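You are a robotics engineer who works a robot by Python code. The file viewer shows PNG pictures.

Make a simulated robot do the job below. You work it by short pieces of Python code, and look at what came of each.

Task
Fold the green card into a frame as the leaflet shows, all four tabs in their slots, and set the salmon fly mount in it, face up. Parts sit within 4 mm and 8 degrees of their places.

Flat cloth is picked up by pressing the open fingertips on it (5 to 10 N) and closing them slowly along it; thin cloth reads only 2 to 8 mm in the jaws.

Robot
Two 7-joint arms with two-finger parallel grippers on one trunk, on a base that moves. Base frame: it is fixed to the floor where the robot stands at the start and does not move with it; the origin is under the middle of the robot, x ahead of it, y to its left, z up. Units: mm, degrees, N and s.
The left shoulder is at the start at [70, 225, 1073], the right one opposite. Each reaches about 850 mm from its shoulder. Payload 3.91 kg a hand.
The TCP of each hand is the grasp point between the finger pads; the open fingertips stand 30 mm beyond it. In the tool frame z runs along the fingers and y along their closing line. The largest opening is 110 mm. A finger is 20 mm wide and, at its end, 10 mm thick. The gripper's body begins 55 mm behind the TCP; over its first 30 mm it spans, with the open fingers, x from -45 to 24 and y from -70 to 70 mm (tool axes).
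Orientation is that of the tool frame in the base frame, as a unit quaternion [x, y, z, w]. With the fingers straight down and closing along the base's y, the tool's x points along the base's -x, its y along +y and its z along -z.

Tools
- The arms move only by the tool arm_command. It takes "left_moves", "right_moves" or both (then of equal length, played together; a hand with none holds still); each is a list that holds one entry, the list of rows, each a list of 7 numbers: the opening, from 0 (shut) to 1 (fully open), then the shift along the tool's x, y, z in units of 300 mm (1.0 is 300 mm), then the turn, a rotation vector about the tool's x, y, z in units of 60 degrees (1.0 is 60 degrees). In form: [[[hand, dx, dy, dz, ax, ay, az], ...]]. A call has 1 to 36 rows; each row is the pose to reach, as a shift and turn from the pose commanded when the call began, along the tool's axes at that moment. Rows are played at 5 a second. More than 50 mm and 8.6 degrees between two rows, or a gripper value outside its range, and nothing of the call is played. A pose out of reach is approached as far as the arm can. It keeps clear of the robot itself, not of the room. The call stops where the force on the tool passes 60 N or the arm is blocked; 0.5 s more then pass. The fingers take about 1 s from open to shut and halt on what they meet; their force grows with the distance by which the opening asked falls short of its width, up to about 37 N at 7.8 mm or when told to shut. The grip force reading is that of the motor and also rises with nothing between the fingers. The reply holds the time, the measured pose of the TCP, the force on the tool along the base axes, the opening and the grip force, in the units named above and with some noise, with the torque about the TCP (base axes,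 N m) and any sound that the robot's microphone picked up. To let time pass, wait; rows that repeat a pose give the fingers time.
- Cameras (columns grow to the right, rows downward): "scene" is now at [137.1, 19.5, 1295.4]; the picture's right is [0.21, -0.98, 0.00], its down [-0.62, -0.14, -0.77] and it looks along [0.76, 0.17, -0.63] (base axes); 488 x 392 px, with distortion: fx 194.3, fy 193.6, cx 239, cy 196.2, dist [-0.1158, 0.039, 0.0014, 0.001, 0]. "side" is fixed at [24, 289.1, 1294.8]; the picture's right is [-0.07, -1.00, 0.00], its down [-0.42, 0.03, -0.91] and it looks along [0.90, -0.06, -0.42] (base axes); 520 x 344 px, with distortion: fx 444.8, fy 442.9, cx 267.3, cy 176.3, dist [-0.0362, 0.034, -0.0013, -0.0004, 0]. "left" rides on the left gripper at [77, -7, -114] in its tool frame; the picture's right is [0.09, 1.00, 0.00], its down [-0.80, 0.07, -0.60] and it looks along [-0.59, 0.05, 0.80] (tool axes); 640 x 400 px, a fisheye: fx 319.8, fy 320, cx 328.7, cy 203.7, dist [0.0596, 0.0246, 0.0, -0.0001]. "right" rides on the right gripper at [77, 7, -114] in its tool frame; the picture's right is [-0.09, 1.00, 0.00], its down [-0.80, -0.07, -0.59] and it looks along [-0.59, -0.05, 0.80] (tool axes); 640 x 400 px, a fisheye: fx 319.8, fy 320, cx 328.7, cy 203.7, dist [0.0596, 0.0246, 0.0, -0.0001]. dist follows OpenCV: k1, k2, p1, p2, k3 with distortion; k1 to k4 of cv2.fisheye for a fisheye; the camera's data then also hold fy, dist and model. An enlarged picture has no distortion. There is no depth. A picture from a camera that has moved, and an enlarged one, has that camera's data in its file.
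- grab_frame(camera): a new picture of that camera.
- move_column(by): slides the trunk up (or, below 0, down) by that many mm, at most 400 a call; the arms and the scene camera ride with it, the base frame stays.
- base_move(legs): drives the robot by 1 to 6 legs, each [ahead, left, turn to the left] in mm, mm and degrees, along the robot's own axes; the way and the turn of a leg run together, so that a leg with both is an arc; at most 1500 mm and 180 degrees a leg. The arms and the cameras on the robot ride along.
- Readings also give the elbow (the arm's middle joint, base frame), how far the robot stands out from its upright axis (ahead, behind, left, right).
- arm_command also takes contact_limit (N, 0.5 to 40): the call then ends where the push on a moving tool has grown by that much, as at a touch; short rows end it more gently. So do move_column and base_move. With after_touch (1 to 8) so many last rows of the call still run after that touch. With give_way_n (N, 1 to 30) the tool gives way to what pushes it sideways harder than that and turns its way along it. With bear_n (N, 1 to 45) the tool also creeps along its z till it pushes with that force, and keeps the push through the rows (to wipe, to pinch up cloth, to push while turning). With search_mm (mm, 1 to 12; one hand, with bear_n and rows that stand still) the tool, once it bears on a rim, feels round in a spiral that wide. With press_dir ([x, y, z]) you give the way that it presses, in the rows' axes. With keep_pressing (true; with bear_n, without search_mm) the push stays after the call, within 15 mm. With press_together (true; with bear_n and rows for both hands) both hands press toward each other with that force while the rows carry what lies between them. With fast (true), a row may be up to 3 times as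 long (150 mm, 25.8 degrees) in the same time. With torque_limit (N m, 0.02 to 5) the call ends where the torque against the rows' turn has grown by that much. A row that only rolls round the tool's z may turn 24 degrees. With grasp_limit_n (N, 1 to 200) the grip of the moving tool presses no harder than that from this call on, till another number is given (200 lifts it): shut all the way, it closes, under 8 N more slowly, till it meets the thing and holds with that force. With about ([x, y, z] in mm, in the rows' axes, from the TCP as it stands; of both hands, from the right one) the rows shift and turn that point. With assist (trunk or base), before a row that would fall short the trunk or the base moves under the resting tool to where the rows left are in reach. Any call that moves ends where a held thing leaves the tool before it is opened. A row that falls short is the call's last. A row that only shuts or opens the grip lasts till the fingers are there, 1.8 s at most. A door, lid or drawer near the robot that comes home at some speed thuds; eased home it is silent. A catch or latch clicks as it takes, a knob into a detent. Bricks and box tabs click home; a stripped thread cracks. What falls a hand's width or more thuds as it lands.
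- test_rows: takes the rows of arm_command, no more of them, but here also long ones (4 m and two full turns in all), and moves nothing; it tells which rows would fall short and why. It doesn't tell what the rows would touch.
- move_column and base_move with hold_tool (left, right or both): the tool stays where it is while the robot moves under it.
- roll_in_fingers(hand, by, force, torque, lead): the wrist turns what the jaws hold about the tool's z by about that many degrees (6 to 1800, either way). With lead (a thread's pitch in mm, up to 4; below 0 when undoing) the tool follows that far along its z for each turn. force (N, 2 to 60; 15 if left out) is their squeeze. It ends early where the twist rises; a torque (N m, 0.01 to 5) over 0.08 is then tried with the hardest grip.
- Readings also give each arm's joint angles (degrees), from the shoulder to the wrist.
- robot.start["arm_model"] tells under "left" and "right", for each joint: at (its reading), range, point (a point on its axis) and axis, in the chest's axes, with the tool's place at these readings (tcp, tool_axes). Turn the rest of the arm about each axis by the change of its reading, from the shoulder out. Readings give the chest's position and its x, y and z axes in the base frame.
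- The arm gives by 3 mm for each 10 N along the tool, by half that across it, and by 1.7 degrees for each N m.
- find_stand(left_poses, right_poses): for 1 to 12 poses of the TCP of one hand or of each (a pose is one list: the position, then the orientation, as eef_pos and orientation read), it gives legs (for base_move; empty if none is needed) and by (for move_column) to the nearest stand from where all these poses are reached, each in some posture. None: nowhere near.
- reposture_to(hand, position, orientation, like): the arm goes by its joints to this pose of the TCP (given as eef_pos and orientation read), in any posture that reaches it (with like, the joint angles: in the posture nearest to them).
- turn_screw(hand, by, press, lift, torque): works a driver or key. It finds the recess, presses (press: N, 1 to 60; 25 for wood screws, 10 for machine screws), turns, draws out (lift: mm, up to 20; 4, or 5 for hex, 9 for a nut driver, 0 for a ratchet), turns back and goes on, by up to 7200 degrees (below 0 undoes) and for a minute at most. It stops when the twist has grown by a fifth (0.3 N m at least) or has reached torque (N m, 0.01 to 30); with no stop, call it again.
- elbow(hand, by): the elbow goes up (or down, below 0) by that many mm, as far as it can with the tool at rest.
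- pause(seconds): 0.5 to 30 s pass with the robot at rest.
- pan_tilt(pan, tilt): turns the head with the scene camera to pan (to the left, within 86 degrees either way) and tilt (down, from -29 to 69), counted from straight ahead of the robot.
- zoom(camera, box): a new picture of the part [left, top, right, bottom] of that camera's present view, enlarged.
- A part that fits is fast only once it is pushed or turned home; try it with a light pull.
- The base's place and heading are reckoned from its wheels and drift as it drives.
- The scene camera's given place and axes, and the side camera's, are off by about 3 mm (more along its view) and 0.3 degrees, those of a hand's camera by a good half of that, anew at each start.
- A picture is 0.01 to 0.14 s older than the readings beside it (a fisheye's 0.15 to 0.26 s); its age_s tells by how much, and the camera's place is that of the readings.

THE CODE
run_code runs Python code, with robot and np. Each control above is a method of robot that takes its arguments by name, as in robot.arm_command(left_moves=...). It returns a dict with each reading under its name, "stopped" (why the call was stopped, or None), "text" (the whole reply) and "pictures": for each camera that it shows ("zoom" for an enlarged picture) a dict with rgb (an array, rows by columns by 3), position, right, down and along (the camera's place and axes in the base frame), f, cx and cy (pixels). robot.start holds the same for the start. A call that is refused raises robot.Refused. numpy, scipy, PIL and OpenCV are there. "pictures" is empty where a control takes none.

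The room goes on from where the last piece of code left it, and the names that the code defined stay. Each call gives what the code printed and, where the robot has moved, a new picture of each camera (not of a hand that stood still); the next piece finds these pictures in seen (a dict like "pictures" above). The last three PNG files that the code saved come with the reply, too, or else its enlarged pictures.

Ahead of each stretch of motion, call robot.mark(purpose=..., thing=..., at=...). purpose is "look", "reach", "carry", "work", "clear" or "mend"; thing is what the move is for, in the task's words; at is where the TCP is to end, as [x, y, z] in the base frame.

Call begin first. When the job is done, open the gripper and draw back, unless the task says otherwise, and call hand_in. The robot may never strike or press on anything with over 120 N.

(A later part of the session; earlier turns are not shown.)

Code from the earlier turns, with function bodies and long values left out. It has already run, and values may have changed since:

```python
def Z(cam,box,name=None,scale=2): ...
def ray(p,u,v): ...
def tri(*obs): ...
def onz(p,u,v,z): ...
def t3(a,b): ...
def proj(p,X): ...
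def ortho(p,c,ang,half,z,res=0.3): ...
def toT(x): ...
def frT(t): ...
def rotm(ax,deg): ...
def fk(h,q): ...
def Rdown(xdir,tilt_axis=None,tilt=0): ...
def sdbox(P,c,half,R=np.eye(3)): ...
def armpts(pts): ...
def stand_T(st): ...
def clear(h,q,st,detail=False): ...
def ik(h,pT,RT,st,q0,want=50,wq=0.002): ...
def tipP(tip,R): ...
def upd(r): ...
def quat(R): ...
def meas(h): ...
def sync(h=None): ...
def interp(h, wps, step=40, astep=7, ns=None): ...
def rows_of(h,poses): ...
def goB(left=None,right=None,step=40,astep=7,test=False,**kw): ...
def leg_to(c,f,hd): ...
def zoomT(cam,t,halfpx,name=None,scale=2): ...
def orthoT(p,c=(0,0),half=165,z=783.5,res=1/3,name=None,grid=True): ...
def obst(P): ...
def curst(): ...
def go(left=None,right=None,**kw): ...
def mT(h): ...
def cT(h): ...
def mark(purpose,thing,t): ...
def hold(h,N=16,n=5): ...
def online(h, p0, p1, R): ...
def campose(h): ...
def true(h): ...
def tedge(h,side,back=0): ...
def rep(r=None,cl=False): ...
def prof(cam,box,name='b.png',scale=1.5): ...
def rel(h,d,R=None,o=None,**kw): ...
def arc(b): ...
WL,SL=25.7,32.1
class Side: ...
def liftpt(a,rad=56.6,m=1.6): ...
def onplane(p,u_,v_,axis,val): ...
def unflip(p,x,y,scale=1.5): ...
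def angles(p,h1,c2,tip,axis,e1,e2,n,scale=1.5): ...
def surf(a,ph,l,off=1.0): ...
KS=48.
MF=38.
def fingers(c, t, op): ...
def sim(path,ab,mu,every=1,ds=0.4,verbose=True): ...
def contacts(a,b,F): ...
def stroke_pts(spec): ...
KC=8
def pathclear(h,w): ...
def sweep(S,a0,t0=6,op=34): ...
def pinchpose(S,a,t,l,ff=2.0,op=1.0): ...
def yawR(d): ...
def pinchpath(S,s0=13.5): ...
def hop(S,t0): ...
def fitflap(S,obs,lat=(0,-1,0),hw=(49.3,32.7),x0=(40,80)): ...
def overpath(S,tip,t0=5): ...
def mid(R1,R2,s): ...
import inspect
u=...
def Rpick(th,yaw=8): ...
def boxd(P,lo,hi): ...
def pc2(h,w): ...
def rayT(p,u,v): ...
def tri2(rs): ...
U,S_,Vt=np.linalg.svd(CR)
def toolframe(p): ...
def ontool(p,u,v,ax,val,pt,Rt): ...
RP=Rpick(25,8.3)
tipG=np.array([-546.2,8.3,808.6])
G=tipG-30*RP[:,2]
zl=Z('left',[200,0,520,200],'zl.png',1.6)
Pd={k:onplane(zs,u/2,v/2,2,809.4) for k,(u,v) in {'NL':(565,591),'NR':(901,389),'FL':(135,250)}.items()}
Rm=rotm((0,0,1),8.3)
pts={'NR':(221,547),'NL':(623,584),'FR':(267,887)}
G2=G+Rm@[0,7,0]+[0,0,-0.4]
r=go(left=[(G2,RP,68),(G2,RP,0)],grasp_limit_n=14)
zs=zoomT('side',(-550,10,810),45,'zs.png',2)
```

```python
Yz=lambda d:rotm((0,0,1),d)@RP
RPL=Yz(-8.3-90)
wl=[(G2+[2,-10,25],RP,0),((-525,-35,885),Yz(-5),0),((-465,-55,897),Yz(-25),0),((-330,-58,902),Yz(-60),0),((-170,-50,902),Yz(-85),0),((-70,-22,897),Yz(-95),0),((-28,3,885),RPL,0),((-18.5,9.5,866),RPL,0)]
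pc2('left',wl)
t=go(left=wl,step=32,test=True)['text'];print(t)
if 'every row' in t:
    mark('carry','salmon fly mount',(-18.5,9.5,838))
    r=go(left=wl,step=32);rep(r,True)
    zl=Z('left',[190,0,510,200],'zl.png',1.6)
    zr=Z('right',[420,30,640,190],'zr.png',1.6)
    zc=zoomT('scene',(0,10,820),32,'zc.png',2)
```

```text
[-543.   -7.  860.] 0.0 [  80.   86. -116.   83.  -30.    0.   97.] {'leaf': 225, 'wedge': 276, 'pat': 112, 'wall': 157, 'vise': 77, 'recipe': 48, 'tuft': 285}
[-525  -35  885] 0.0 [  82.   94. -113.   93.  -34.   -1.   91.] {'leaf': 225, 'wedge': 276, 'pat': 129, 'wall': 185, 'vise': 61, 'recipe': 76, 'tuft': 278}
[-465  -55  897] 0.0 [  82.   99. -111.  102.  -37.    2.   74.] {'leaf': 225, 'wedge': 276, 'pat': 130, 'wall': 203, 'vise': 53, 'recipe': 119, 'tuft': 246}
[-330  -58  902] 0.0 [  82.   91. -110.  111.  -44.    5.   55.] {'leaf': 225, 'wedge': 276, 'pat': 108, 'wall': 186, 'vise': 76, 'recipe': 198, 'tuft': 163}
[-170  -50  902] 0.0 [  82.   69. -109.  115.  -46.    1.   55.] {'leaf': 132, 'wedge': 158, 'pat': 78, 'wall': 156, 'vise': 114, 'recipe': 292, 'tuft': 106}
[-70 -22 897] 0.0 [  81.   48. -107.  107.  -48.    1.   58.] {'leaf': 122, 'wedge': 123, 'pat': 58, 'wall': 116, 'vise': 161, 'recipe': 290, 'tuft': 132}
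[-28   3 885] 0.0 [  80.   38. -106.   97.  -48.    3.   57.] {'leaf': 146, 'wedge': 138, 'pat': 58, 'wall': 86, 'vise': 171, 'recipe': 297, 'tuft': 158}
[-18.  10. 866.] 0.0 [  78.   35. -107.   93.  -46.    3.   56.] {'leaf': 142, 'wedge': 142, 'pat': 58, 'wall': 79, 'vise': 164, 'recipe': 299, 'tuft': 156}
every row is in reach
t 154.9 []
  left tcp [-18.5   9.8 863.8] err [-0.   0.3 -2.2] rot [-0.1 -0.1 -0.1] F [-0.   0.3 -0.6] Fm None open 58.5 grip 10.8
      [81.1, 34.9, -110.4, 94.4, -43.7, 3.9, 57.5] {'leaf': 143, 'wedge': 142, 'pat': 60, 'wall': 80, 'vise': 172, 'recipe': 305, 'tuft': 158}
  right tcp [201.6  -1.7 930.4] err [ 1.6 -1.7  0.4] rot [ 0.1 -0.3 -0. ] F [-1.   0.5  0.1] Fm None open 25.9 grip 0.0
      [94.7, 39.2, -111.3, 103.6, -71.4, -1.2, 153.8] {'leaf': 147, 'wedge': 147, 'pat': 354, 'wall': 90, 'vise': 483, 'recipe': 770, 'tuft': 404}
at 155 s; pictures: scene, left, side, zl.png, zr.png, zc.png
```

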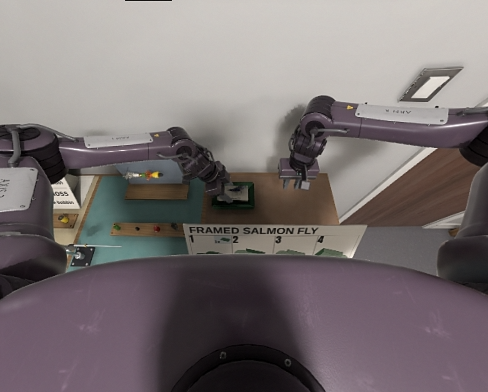

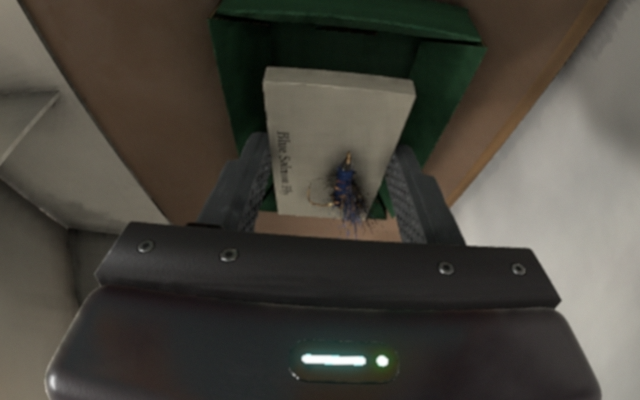

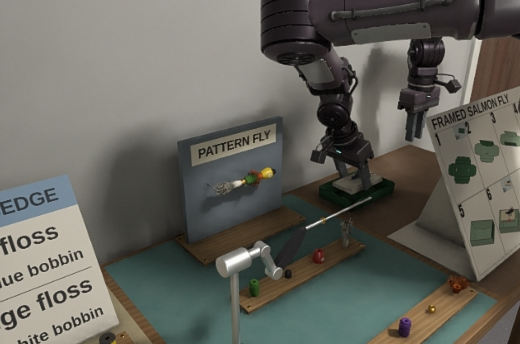

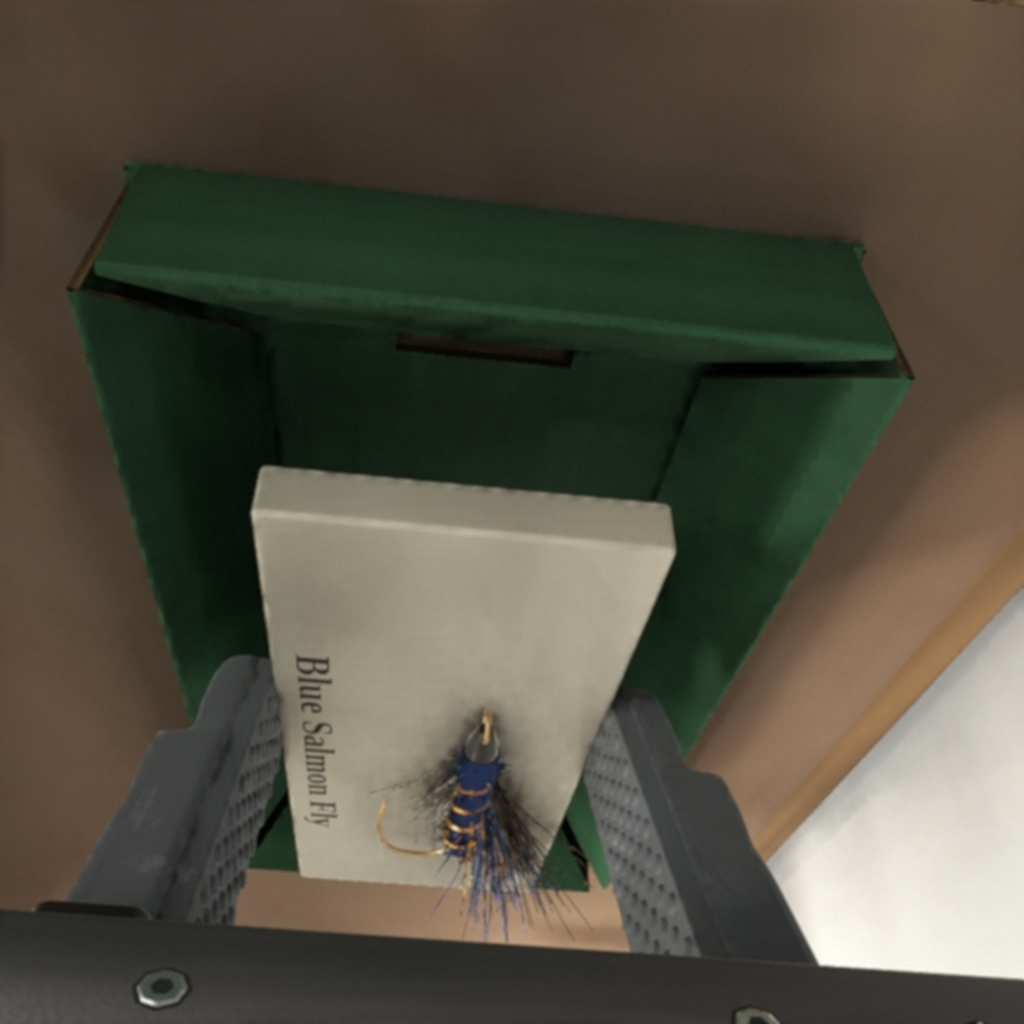

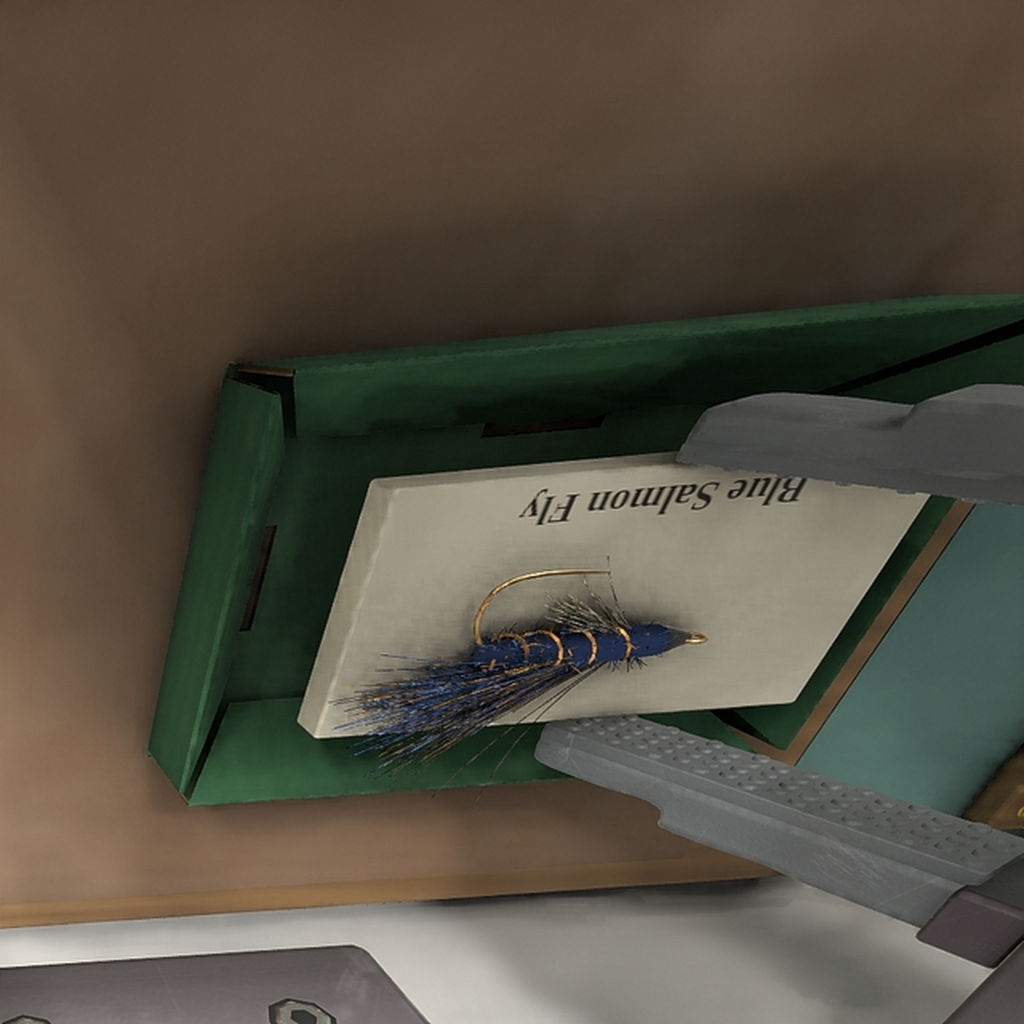

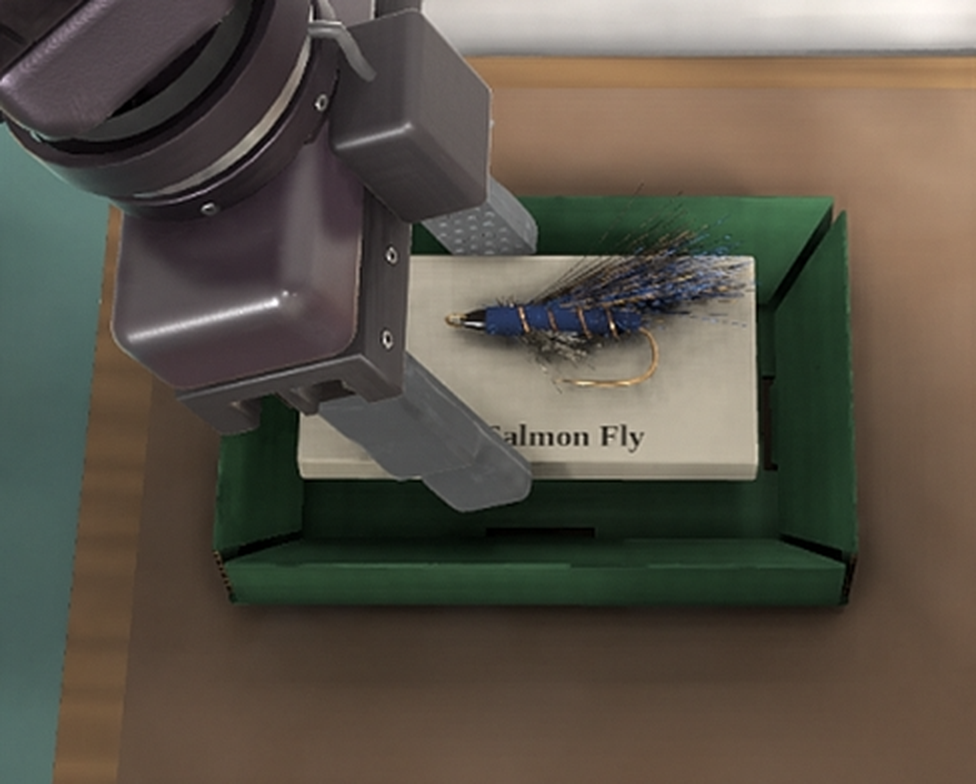

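```python
def pl_(p,s,uv,z): return onplane(p,(uv[0]+.5)/s-.5,(uv[1]+.5)/s-.5,2,z)
for zt in (839,841):
    print('zt',zt)
    a=[pl_(zc,2,uv,zt) for uv in[(299,461),(758,464),(753,257)]];c=(a[0]+a[2])/2
    s=[pl_(zc,2,uv,801.4) for uv in[(486,528),(594,528),(768,376),(770,470)]];w=[pl_(zc,2,uv,826) for uv in[(231,562),(843,567),(833,198)]]
    print('scene',c,a[1]-a[0],a[2]-a[1],'frame',(s[0]+s[1])[0]/2,(s[2]+s[3])[1]/2,(w[0]+w[2])/2,w[1]-w[0])
    a=[pl_(zr,1.6,uv,zt) for uv in[(386,490),(316,738),(794,701)]];c=(a[0]+a[2])/2
    s=[pl_(zr,1.6,uv,801.4) for uv in[(482,437),(601,426),(277,526),(250,630)]]
    print('right',c,a[1]-a[0],a[2]-a[1],'frame',(s[0]+s[1])/2,(s[2]+s[3])/2)
    a=[pl_(zl,1.6,uv,zt+3) for uv in[(676,552),(251,510),(301,876)]];c=(a[0]+a[2])/2
    s=[pl_(zl,1.6,uv,804.4) for uv in[(397,349),(571,367)]];w=[pl_(zl,1.6,uv,829) for uv in[(68,289),(914,378)]]
    print('left',c,(a[0]+a[1])/2,a[1]-a[0],a[2]-a[1],'frame',(s[0]+s[1])/2,(w[0]+w[1])/2,w[1]-w[0])
```

```text
zt 839
scene [  9.4  11.5 839. ] [111.6  -0.5   0. ] [-0.2 58.6  0. ] frame 11.353446464543822 13.007860357328383 [ 12.   13.8 826. ] [149.2  -0.9   0. ]
right [  2.3   8.7 839. ] [-2.4 59.   0. ] [-113.3   -0.4    0. ] frame [  2.9 -20.6 801.4] [ 60.9  10.3 801.4]
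left [ -1.   10.8 842. ] [-56.6  10.7 842. ] [ -0.7 -58.9   0. ] [111.1   0.3   0. ] frame [-58.1  12.7 804.4] [-76.   12.8 829. ] [  0.3 106.5   0. ]
zt 841
scene [  9.5  10.4 841. ] [111.3  -0.5   0. ] [-0.2 58.4  0. ] frame 11.353446464543822 13.007860357328383 [ 12.   13.8 826. ] [149.2  -0.9   0. ]
right [  4.2   7.8 841. ] [-2.4 58.5  0. ] [-112.2   -0.4    0. ] frame [  2.9 -20.6 801.4] [ 60.9  10.3 801.4]
left [ -3.9  10.7 844. ] [-58.3  10.5 844. ] [ -0.6 -57.7   0. ] [108.7   0.3   0. ] frame [-58.1  12.7 804.4] [-76.   12.8 829. ] [  0.3 106.5   0. ]
at 155 s; pictures: none, as the robot has not moved
```

```python
PLc=np.array([-17.1,11.6,844.0])
mark('carry','salmon fly mount',PLc)
r=go(left=[(PLc+[0,0,9],RPL,0),(PLc+[0,0,3],RPL,0),(PLc,RPL,0)],step=7,contact_limit=2.5);rep(r)
zl=Z('left',[190,0,510,200],'zl.png',1.6)
zr=Z('right',[440,30,640,190],'zr.png',1.6)
zc=zoomT('scene',(10,10,810),30,'zc.png',2)
```

```text
t 156.8 []
  left tcp [-17.3  13.8 842.3] err [-0.2  2.2 -1.7] rot [-0.3 -0.2 -0.1] F [ 0.  -0.6 -0.3] Fm None open 58.5 grip 10.6
  right tcp [201.6  -1.9 930.4] err [ 1.6 -1.9  0.4] rot [ 0.1 -0.3 -0. ] F [ 0.  -0.3 -0.1] Fm None open 25.9 grip 0.0
at 157 s; pictures: scene, left, side, zl.png, zr.png, zc.png
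```

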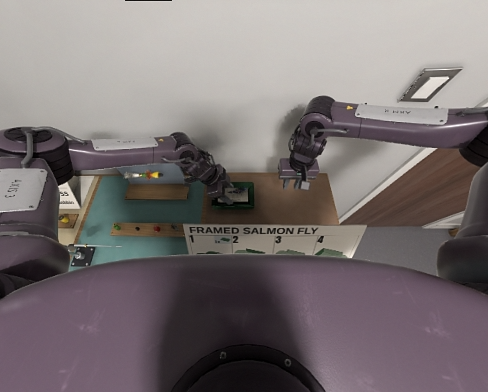

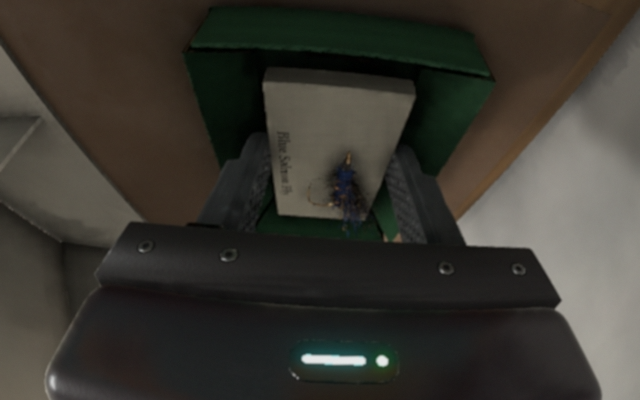

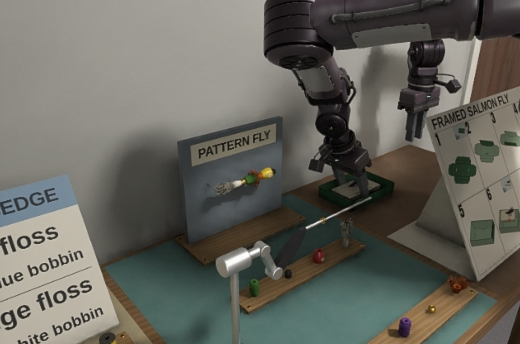

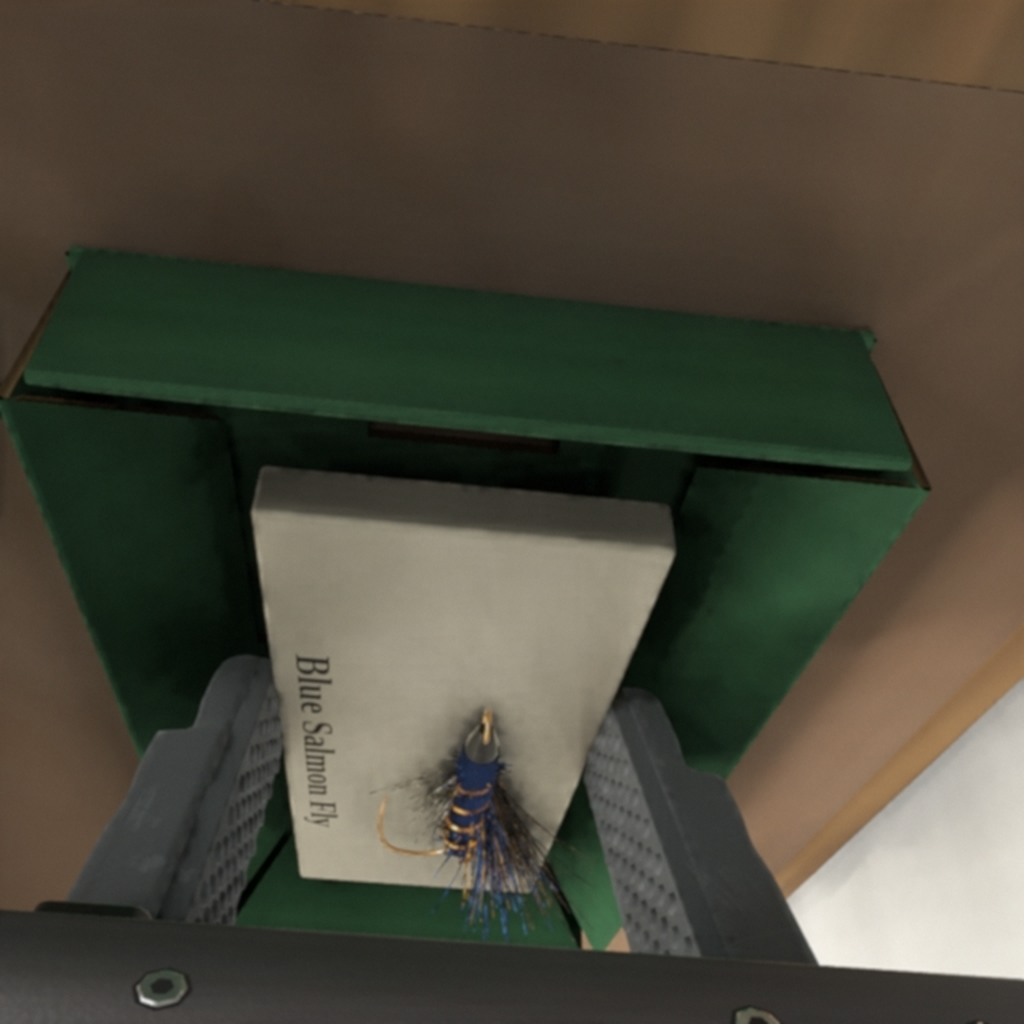

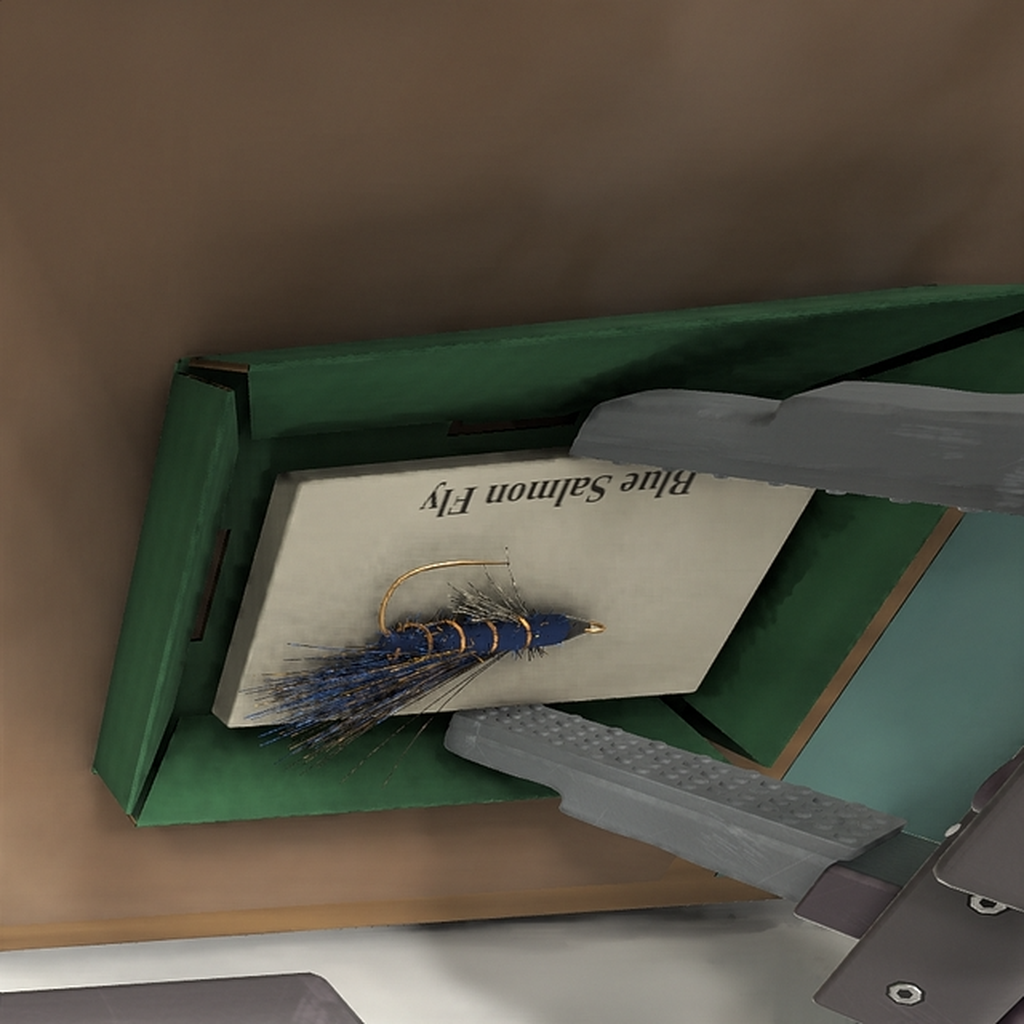

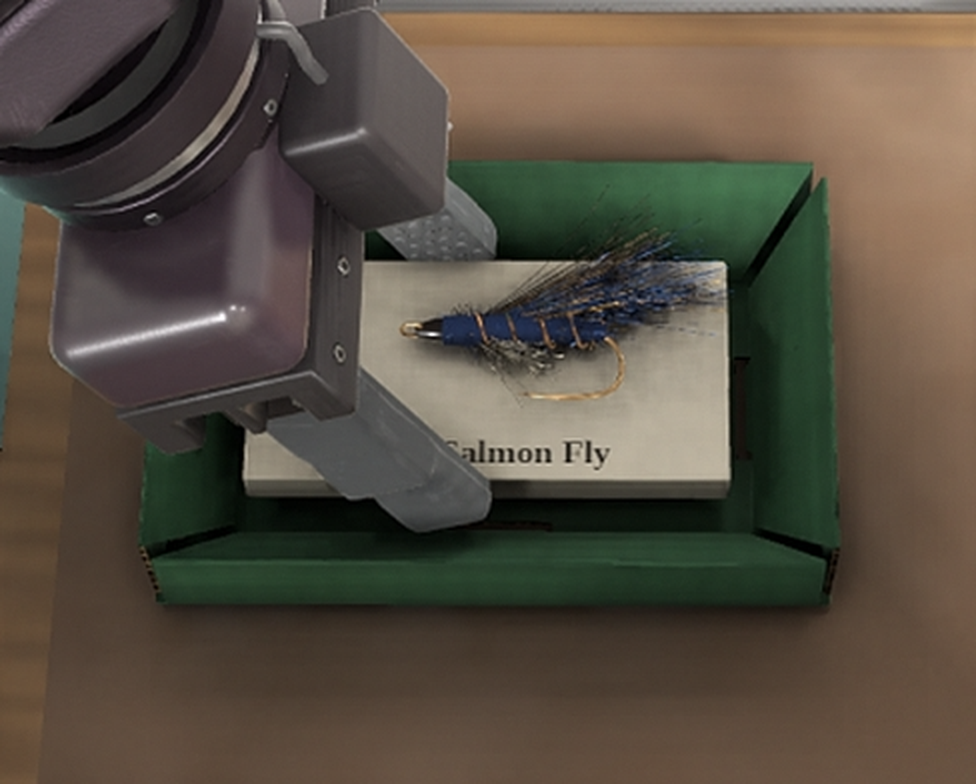

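```python
for zt in (816,818,820):
    print('zt',zt)
    a=[pl_(zc,2,uv,zt) for uv in[(244,478),(730,481),(725,262)]];c=(a[0]+a[2])/2
    s=[pl_(zc,2,uv,801.4) for uv in[(741,357),(743,460)]];w=[pl_(zc,2,uv,826) for uv in[(157,558),(825,563),(812,163)]]
    print('scene',c,a[1]-a[0],a[2]-a[1],'frame',(s[0]+s[1])[1]/2,(w[0]+w[2])/2,w[1]-w[0])
    a=[pl_(zr,1.6,uv,zt) for uv in[(297,482),(230,727),(696,692)]];c=(a[0]+a[2])/2
    s=[pl_(zr,1.6,uv,801.4) for uv in[(447,436),(231,529),(202,640)]]
    print('right',c,a[1]-a[0],a[2]-a[1],'frame',s[0],(s[1]+s[2])/2)
    a=[pl_(zl,1.6,uv,zt+3) for uv in[(676,552),(251,510),(301,876)]];c=(a[0]+a[2])/2
    s=[pl_(zl,1.6,uv,804.4) for uv in[(368,435),(558,454)]];w=[pl_(zl,1.6,uv,829) for uv in[(-2,399),(930,489)]]
    print('left',c,(a[0]+a[1])/2,a[1]-a[0],a[2]-a[1],'frame',(s[0]+s[1])/2,(w[0]+w[1])/2,w[1]-w[0])
```

```text
zt 816
scene [  9.6  16.2 816. ] [112.4  -0.4   0. ] [-0.1 58.6  0. ] frame 13.396940003649547 [ 11.5  14.6 826. ] [150.1  -0.8   0. ]
right [ -1.2  13.1 816. ] [-1.2 59.6  0. ] [-114.4    0.1    0. ] frame [ 16.6 -20.  801.4] [ 60.5  10.8 801.4]
left [  2.5  14.8 819. ] [-54.1  14.6 819. ] [ -0.5 -59.8   0. ] [113.2   0.3   0. ] frame [-56.9  13.5 804.4] [-74.7  13.6 829. ] [ -0.1 105.6   0. ]
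zt 818
scene [  9.7  15.1 818. ] [112.1  -0.4   0. ] [-0.1 58.4  0. ] frame 13.396940003649547 [ 11.5  14.6 826. ] [150.1  -0.8   0. ]
right [  0.5  12.3 818. ] [-1.2 59.1  0. ] [-113.4    0.1    0. ] frame [ 16.6 -20.  801.4] [ 60.5  10.8 801.4]
left [ -0.4  14.6 821. ] [-55.8  14.4 821. ] [ -0.5 -58.6   0. ] [110.8   0.3   0. ] frame [-56.9  13.5 804.4] [-74.7  13.6 829. ] [ -0.1 105.6   0. ]
zt 820
scene [  9.8  14.1 820. ] [111.7  -0.4   0. ] [-0.1 58.2 -0. ] frame 13.396940003649547 [ 11.5  14.6 826. ] [150.1  -0.8   0. ]
right [  2.2  11.5 820. ] [-1.1 58.5  0. ] [-112.4    0.1    0. ] frame [ 16.6 -20.  801.4] [ 60.5  10.8 801.4]
left [ -3.3  14.4 823. ] [-57.5  14.3 823. ] [ -0.5 -57.3   0. ] [108.5   0.3   0. ] frame [-56.9  13.5 804.4] [-74.7  13.6 829. ] [ -0.1 105.6   0. ]
at 157 s; pictures: none, as the robot has not moved
```

```python
PL2=PLc+[1.6,-1.0,-2.0]
mark('carry','salmon fly mount',PL2)
r=go(left=[(PL2,RPL,0)],contact_limit=2.5);rep(r)
pc_,Rc_=cT('left')
mark('clear','salmon fly mount',pc_+[-30,-20,100])
r=go(left=[(pc_,Rc_,62)]);rep(r)
zl=Z('left',[190,0,510,200],'zl.png',1.6)
zr=Z('right',[440,30,640,190],'zr.png',1.6)
zc=zoomT('scene',(10,10,810),30,'zc.png',2)
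```

```text
t 158.3 ["stopped in row 1 (left hand): the force on the tool changed by as much as was asked; the commanded pose now lies on the row's line, as far along as the tool got"]
  left tcp [-15.   11.6 840.9] err [ 2.6 -0.6 -1.2] rot [-0.2 -0.1 -0. ] F [-0.4  0.3  0.5] Fm None open 58.5 grip 11.4
  right tcp [201.6  -1.7 930.4] err [ 1.6 -1.7  0.4] rot [ 0.1 -0.3 -0. ] F [ 0.7 -0.  -0.1] Fm None open 25.9 grip 0.0
t 159.0 []
  left tcp [-15.3  12.  842.9] err [ 2.3 -0.2  0.8] rot [ 0.2 -0.1 -0.1] F [-0.8  0.4  2.8] Fm [ 0.3 -0.2  1.1] open 62.2 grip 0.0
  right tcp [201.6  -1.8 930.4] err [ 1.6 -1.8  0.4] rot [ 0.1 -0.3 -0. ] F [0.  0.9 0.9] Fm [-0.   0.   0.1] open 25.9 grip 0.3
at 159 s; pictures: scene, left, side, zl.png, zr.png, zc.png
```

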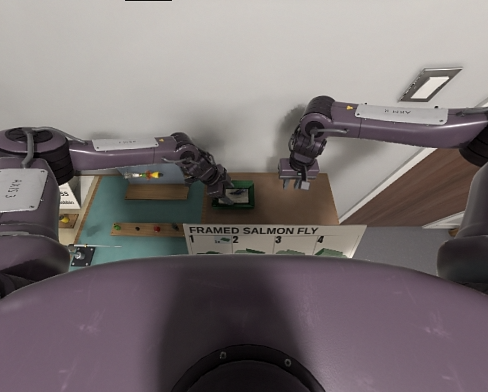

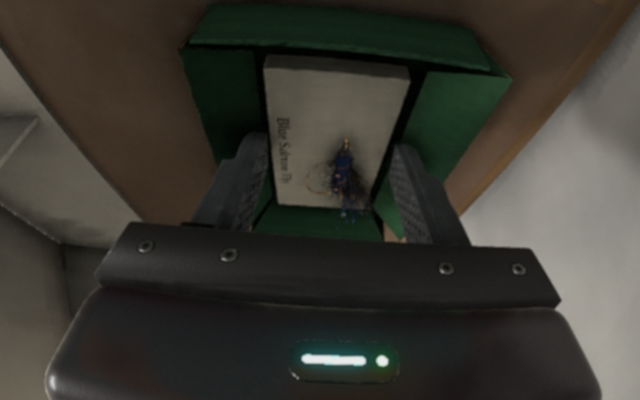

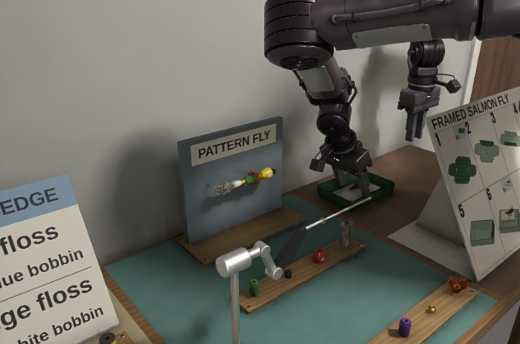

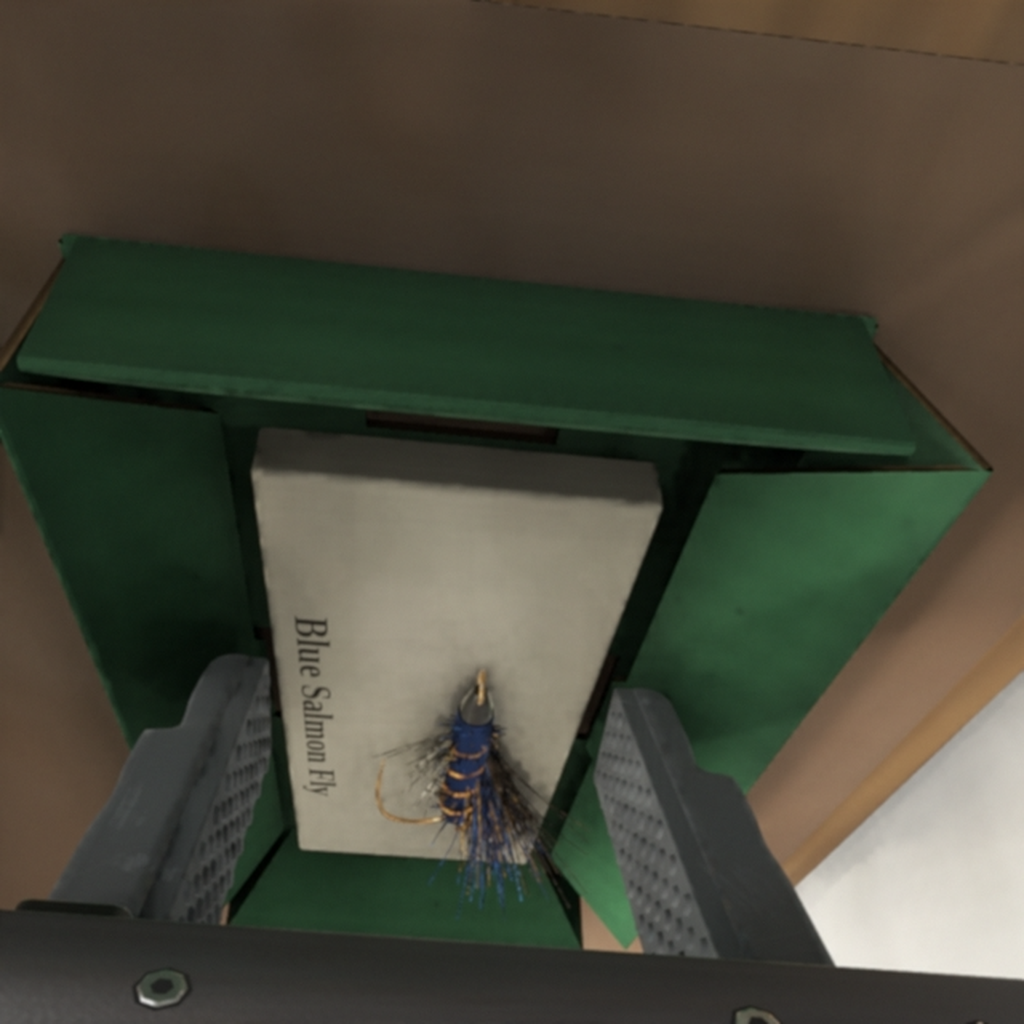

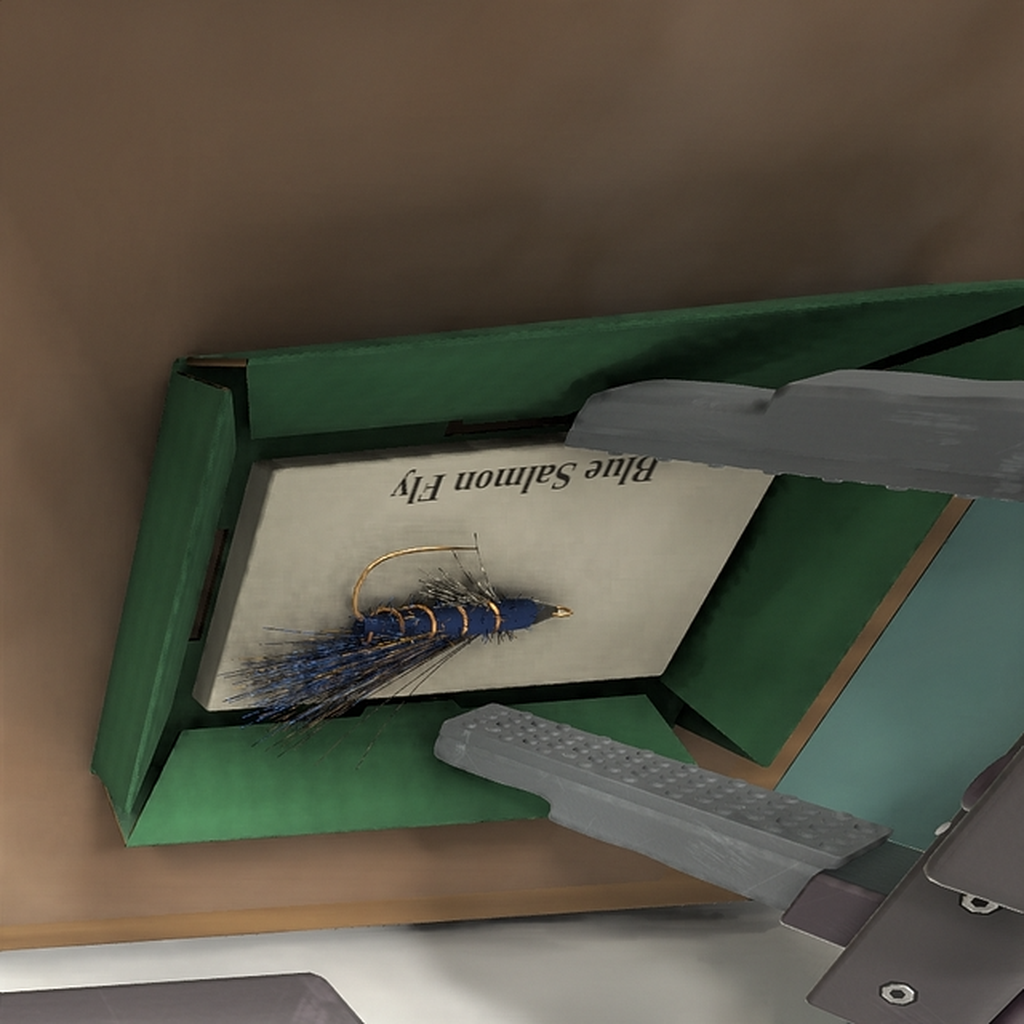

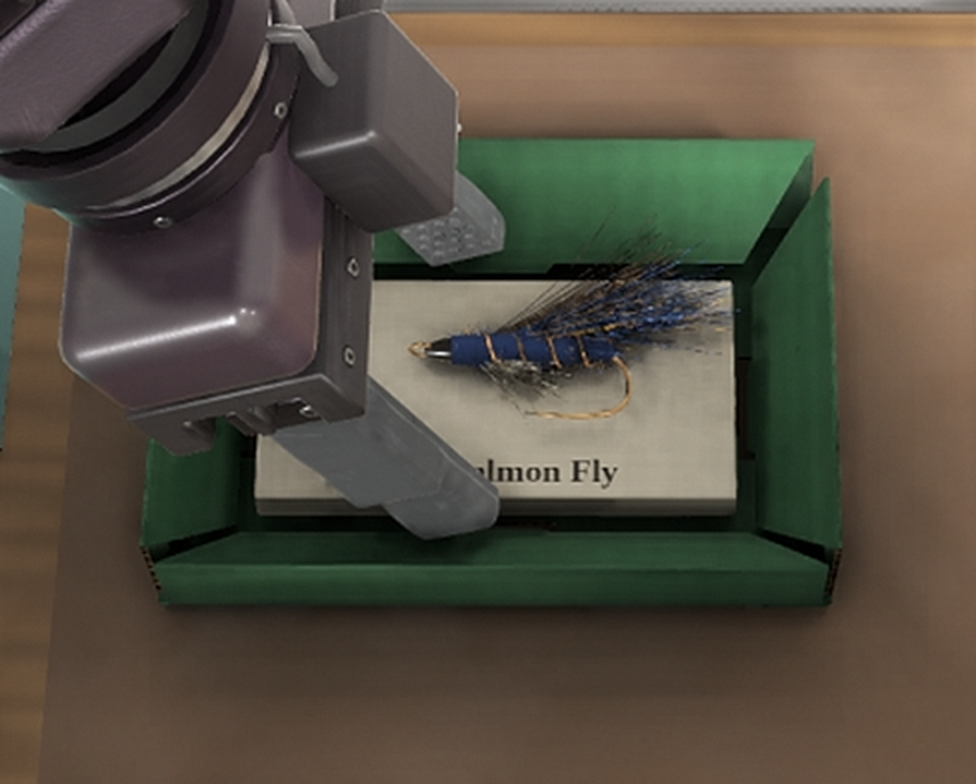

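```python
print(r['text'])
z1=zoomT('right',(25,48,810),48,'z1.png',1.6)
z2=zoomT('left',(-50,45,812),85,'z2.png',1.6)
z3=zoomT('right',(20,-24,810),48,'z3.png',1.6)
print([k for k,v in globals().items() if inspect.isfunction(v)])
```

```text
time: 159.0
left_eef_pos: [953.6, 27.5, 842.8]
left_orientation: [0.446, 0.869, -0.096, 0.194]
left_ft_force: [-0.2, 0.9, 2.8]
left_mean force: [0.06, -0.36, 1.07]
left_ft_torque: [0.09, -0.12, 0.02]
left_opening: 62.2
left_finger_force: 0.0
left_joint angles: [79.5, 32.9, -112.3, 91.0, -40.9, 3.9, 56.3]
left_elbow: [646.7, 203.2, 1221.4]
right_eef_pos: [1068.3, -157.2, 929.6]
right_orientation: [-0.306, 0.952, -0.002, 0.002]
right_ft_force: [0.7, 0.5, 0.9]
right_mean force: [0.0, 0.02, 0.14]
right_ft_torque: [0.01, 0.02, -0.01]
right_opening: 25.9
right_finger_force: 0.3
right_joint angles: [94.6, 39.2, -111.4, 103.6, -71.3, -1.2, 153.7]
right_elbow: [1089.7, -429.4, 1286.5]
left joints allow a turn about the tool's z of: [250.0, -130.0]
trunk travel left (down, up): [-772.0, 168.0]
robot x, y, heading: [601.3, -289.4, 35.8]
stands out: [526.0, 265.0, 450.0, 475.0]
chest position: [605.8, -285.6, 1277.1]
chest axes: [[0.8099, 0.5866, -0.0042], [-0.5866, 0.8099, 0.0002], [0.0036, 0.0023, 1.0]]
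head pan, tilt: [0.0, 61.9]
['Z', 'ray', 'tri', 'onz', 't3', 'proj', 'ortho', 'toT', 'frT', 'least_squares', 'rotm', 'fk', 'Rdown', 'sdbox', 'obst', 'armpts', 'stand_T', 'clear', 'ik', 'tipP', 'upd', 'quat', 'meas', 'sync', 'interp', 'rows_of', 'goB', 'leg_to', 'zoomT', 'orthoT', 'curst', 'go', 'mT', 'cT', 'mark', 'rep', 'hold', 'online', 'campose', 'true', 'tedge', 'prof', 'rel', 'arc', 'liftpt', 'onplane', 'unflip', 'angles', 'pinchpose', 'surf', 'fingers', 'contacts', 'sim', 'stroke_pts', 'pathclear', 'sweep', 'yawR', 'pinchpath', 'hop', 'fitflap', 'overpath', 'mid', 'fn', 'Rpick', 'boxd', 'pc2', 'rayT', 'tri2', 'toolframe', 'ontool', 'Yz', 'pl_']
at 159 s; pictures: z1.png, z2.png, z3.png
```

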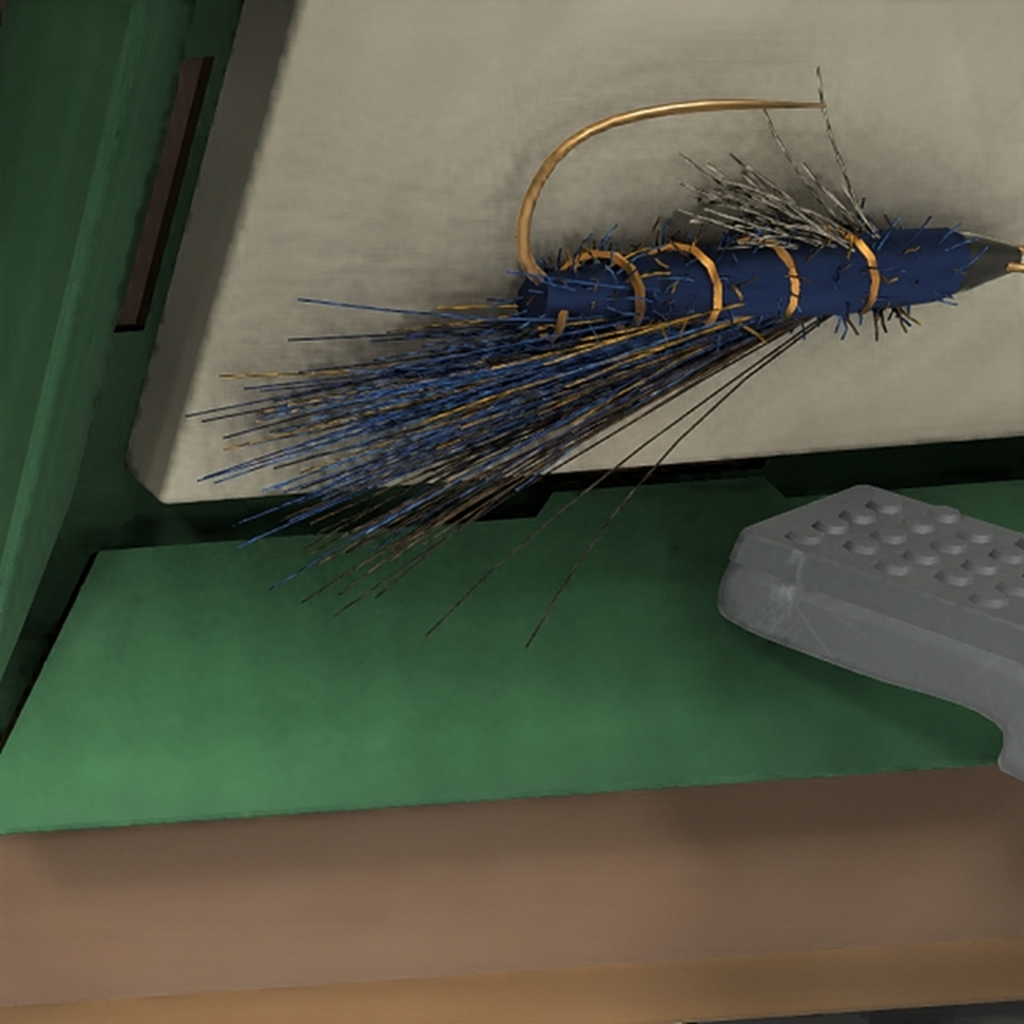

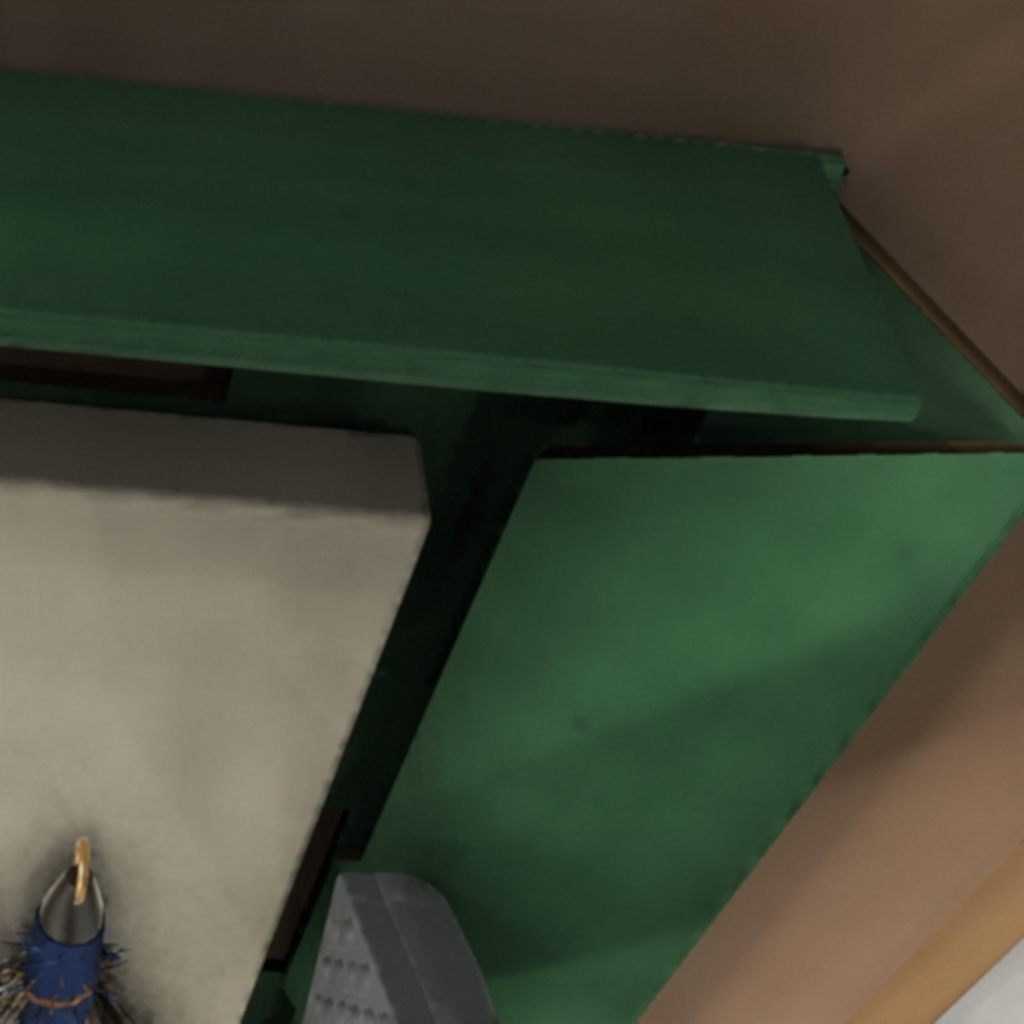

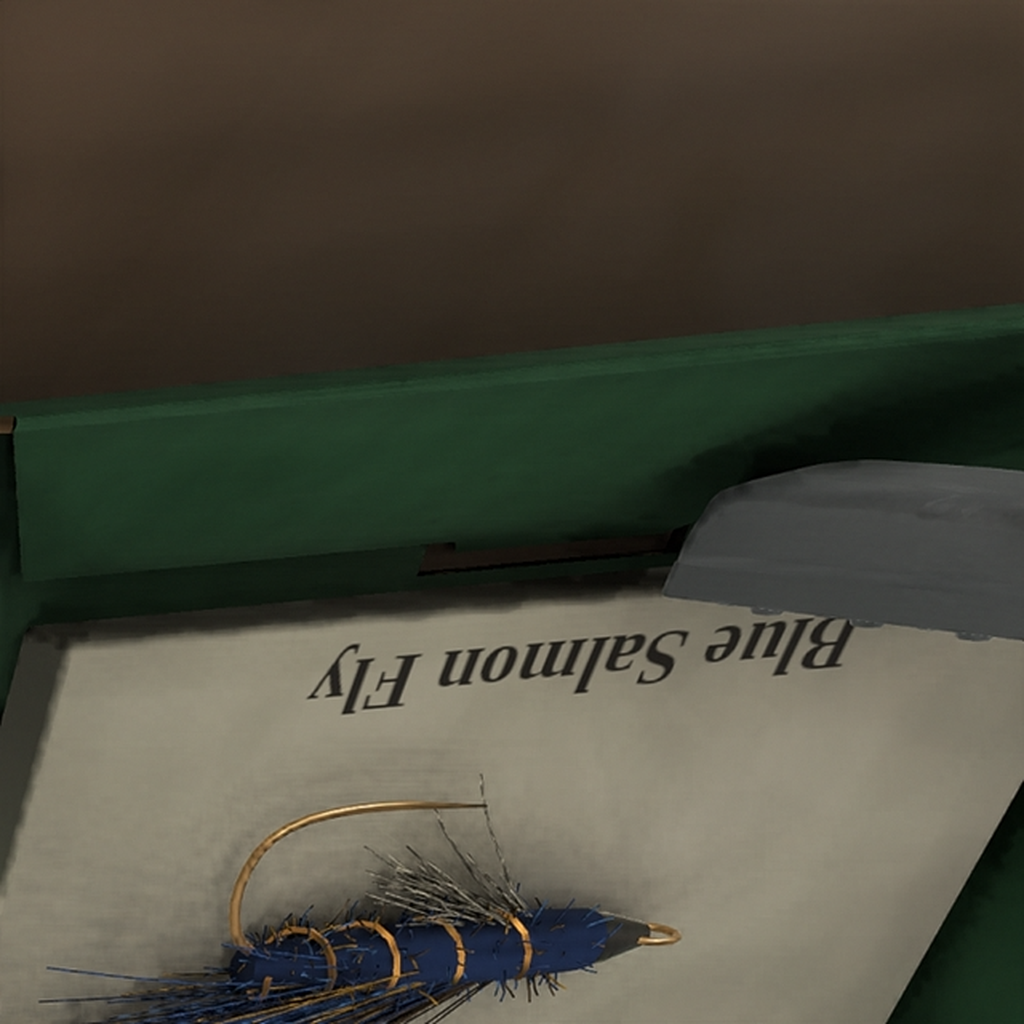

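```python
print(WL,SL,KS,MF,KC,type(u),type(U))
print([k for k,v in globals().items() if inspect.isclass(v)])
# far flap geometry from the left camera (end view); hinge corner, fold corner, flap's lower corner
hf=pl_(zl,1.6,(877,325),803.4);hn=pl_(zl,1.6,(61,241),803.4);print('hinge far',hf,'near',hn,hf-hn)
def op_(p,s,uv,ax,v): return onplane(p,(uv[0]+.5)/s-.5,(uv[1]+.5)/s-.5,ax,v)
cf=op_(zl,1.6,(992,469),0,hf[0]+1.5);print('fold',cf-hf,np.linalg.norm((cf-hf)[1:]))
for dx in (17.5,18.5,19.5): print('flap corner',op_(zl,1.6,(717,474),0,hf[0]+dx)-hf,'near',op_(zl,1.6,(218,413),0,hn[0]+dx)-hn)
print('slot',[pl_(z2,1.6,uv,804.4)-hf for uv in[(334,810),(348,810),(262,970),(288,972),(361,859)]])
print('mount',[pl_(zl,1.6,uv,804.4)-hf for uv in[(261,428),(653,464)]])
# right camera + scene camera
for uv_r,uv_c,n in [((128,846),(814,141),'fold R'),((183,730),(748,264),'flap corner R'),((207,711),(733,281),'mount FR'),((272,468),(737,499),'mount NR'),((494,704),(436,266),'finger low corner')]:
    o1,d1=rayT(zr,uv_r[0]/1.6,uv_r[1]/1.6);o2,d2=rayT(zc,uv_c[0]/2,uv_c[1]/2)
    print(n,tri2([(o1,d1),(o2-np.array([8.7,3.2,0]),d2)]))
print(true('left'),cT('left'))
```

```text
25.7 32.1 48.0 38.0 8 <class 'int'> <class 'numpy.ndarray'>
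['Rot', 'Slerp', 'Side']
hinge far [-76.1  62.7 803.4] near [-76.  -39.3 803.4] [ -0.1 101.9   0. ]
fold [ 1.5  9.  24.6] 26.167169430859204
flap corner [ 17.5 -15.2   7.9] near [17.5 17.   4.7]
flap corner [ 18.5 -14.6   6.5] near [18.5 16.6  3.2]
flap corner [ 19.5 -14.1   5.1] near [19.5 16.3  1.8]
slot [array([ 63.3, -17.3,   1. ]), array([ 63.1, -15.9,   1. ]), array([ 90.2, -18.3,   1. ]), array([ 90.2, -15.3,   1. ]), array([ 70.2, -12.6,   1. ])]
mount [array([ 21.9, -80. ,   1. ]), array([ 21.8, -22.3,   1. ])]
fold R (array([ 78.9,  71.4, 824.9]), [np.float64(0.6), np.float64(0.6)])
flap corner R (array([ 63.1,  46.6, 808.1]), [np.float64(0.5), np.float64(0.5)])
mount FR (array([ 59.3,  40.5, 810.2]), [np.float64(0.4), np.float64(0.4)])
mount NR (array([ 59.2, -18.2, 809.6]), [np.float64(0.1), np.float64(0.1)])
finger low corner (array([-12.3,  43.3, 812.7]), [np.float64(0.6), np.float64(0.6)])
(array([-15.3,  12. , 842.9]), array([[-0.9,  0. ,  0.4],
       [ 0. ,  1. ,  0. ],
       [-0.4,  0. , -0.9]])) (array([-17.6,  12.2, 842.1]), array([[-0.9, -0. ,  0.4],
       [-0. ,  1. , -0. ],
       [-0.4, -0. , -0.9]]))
at 159 s; pictures: none, as the robot has not moved
```

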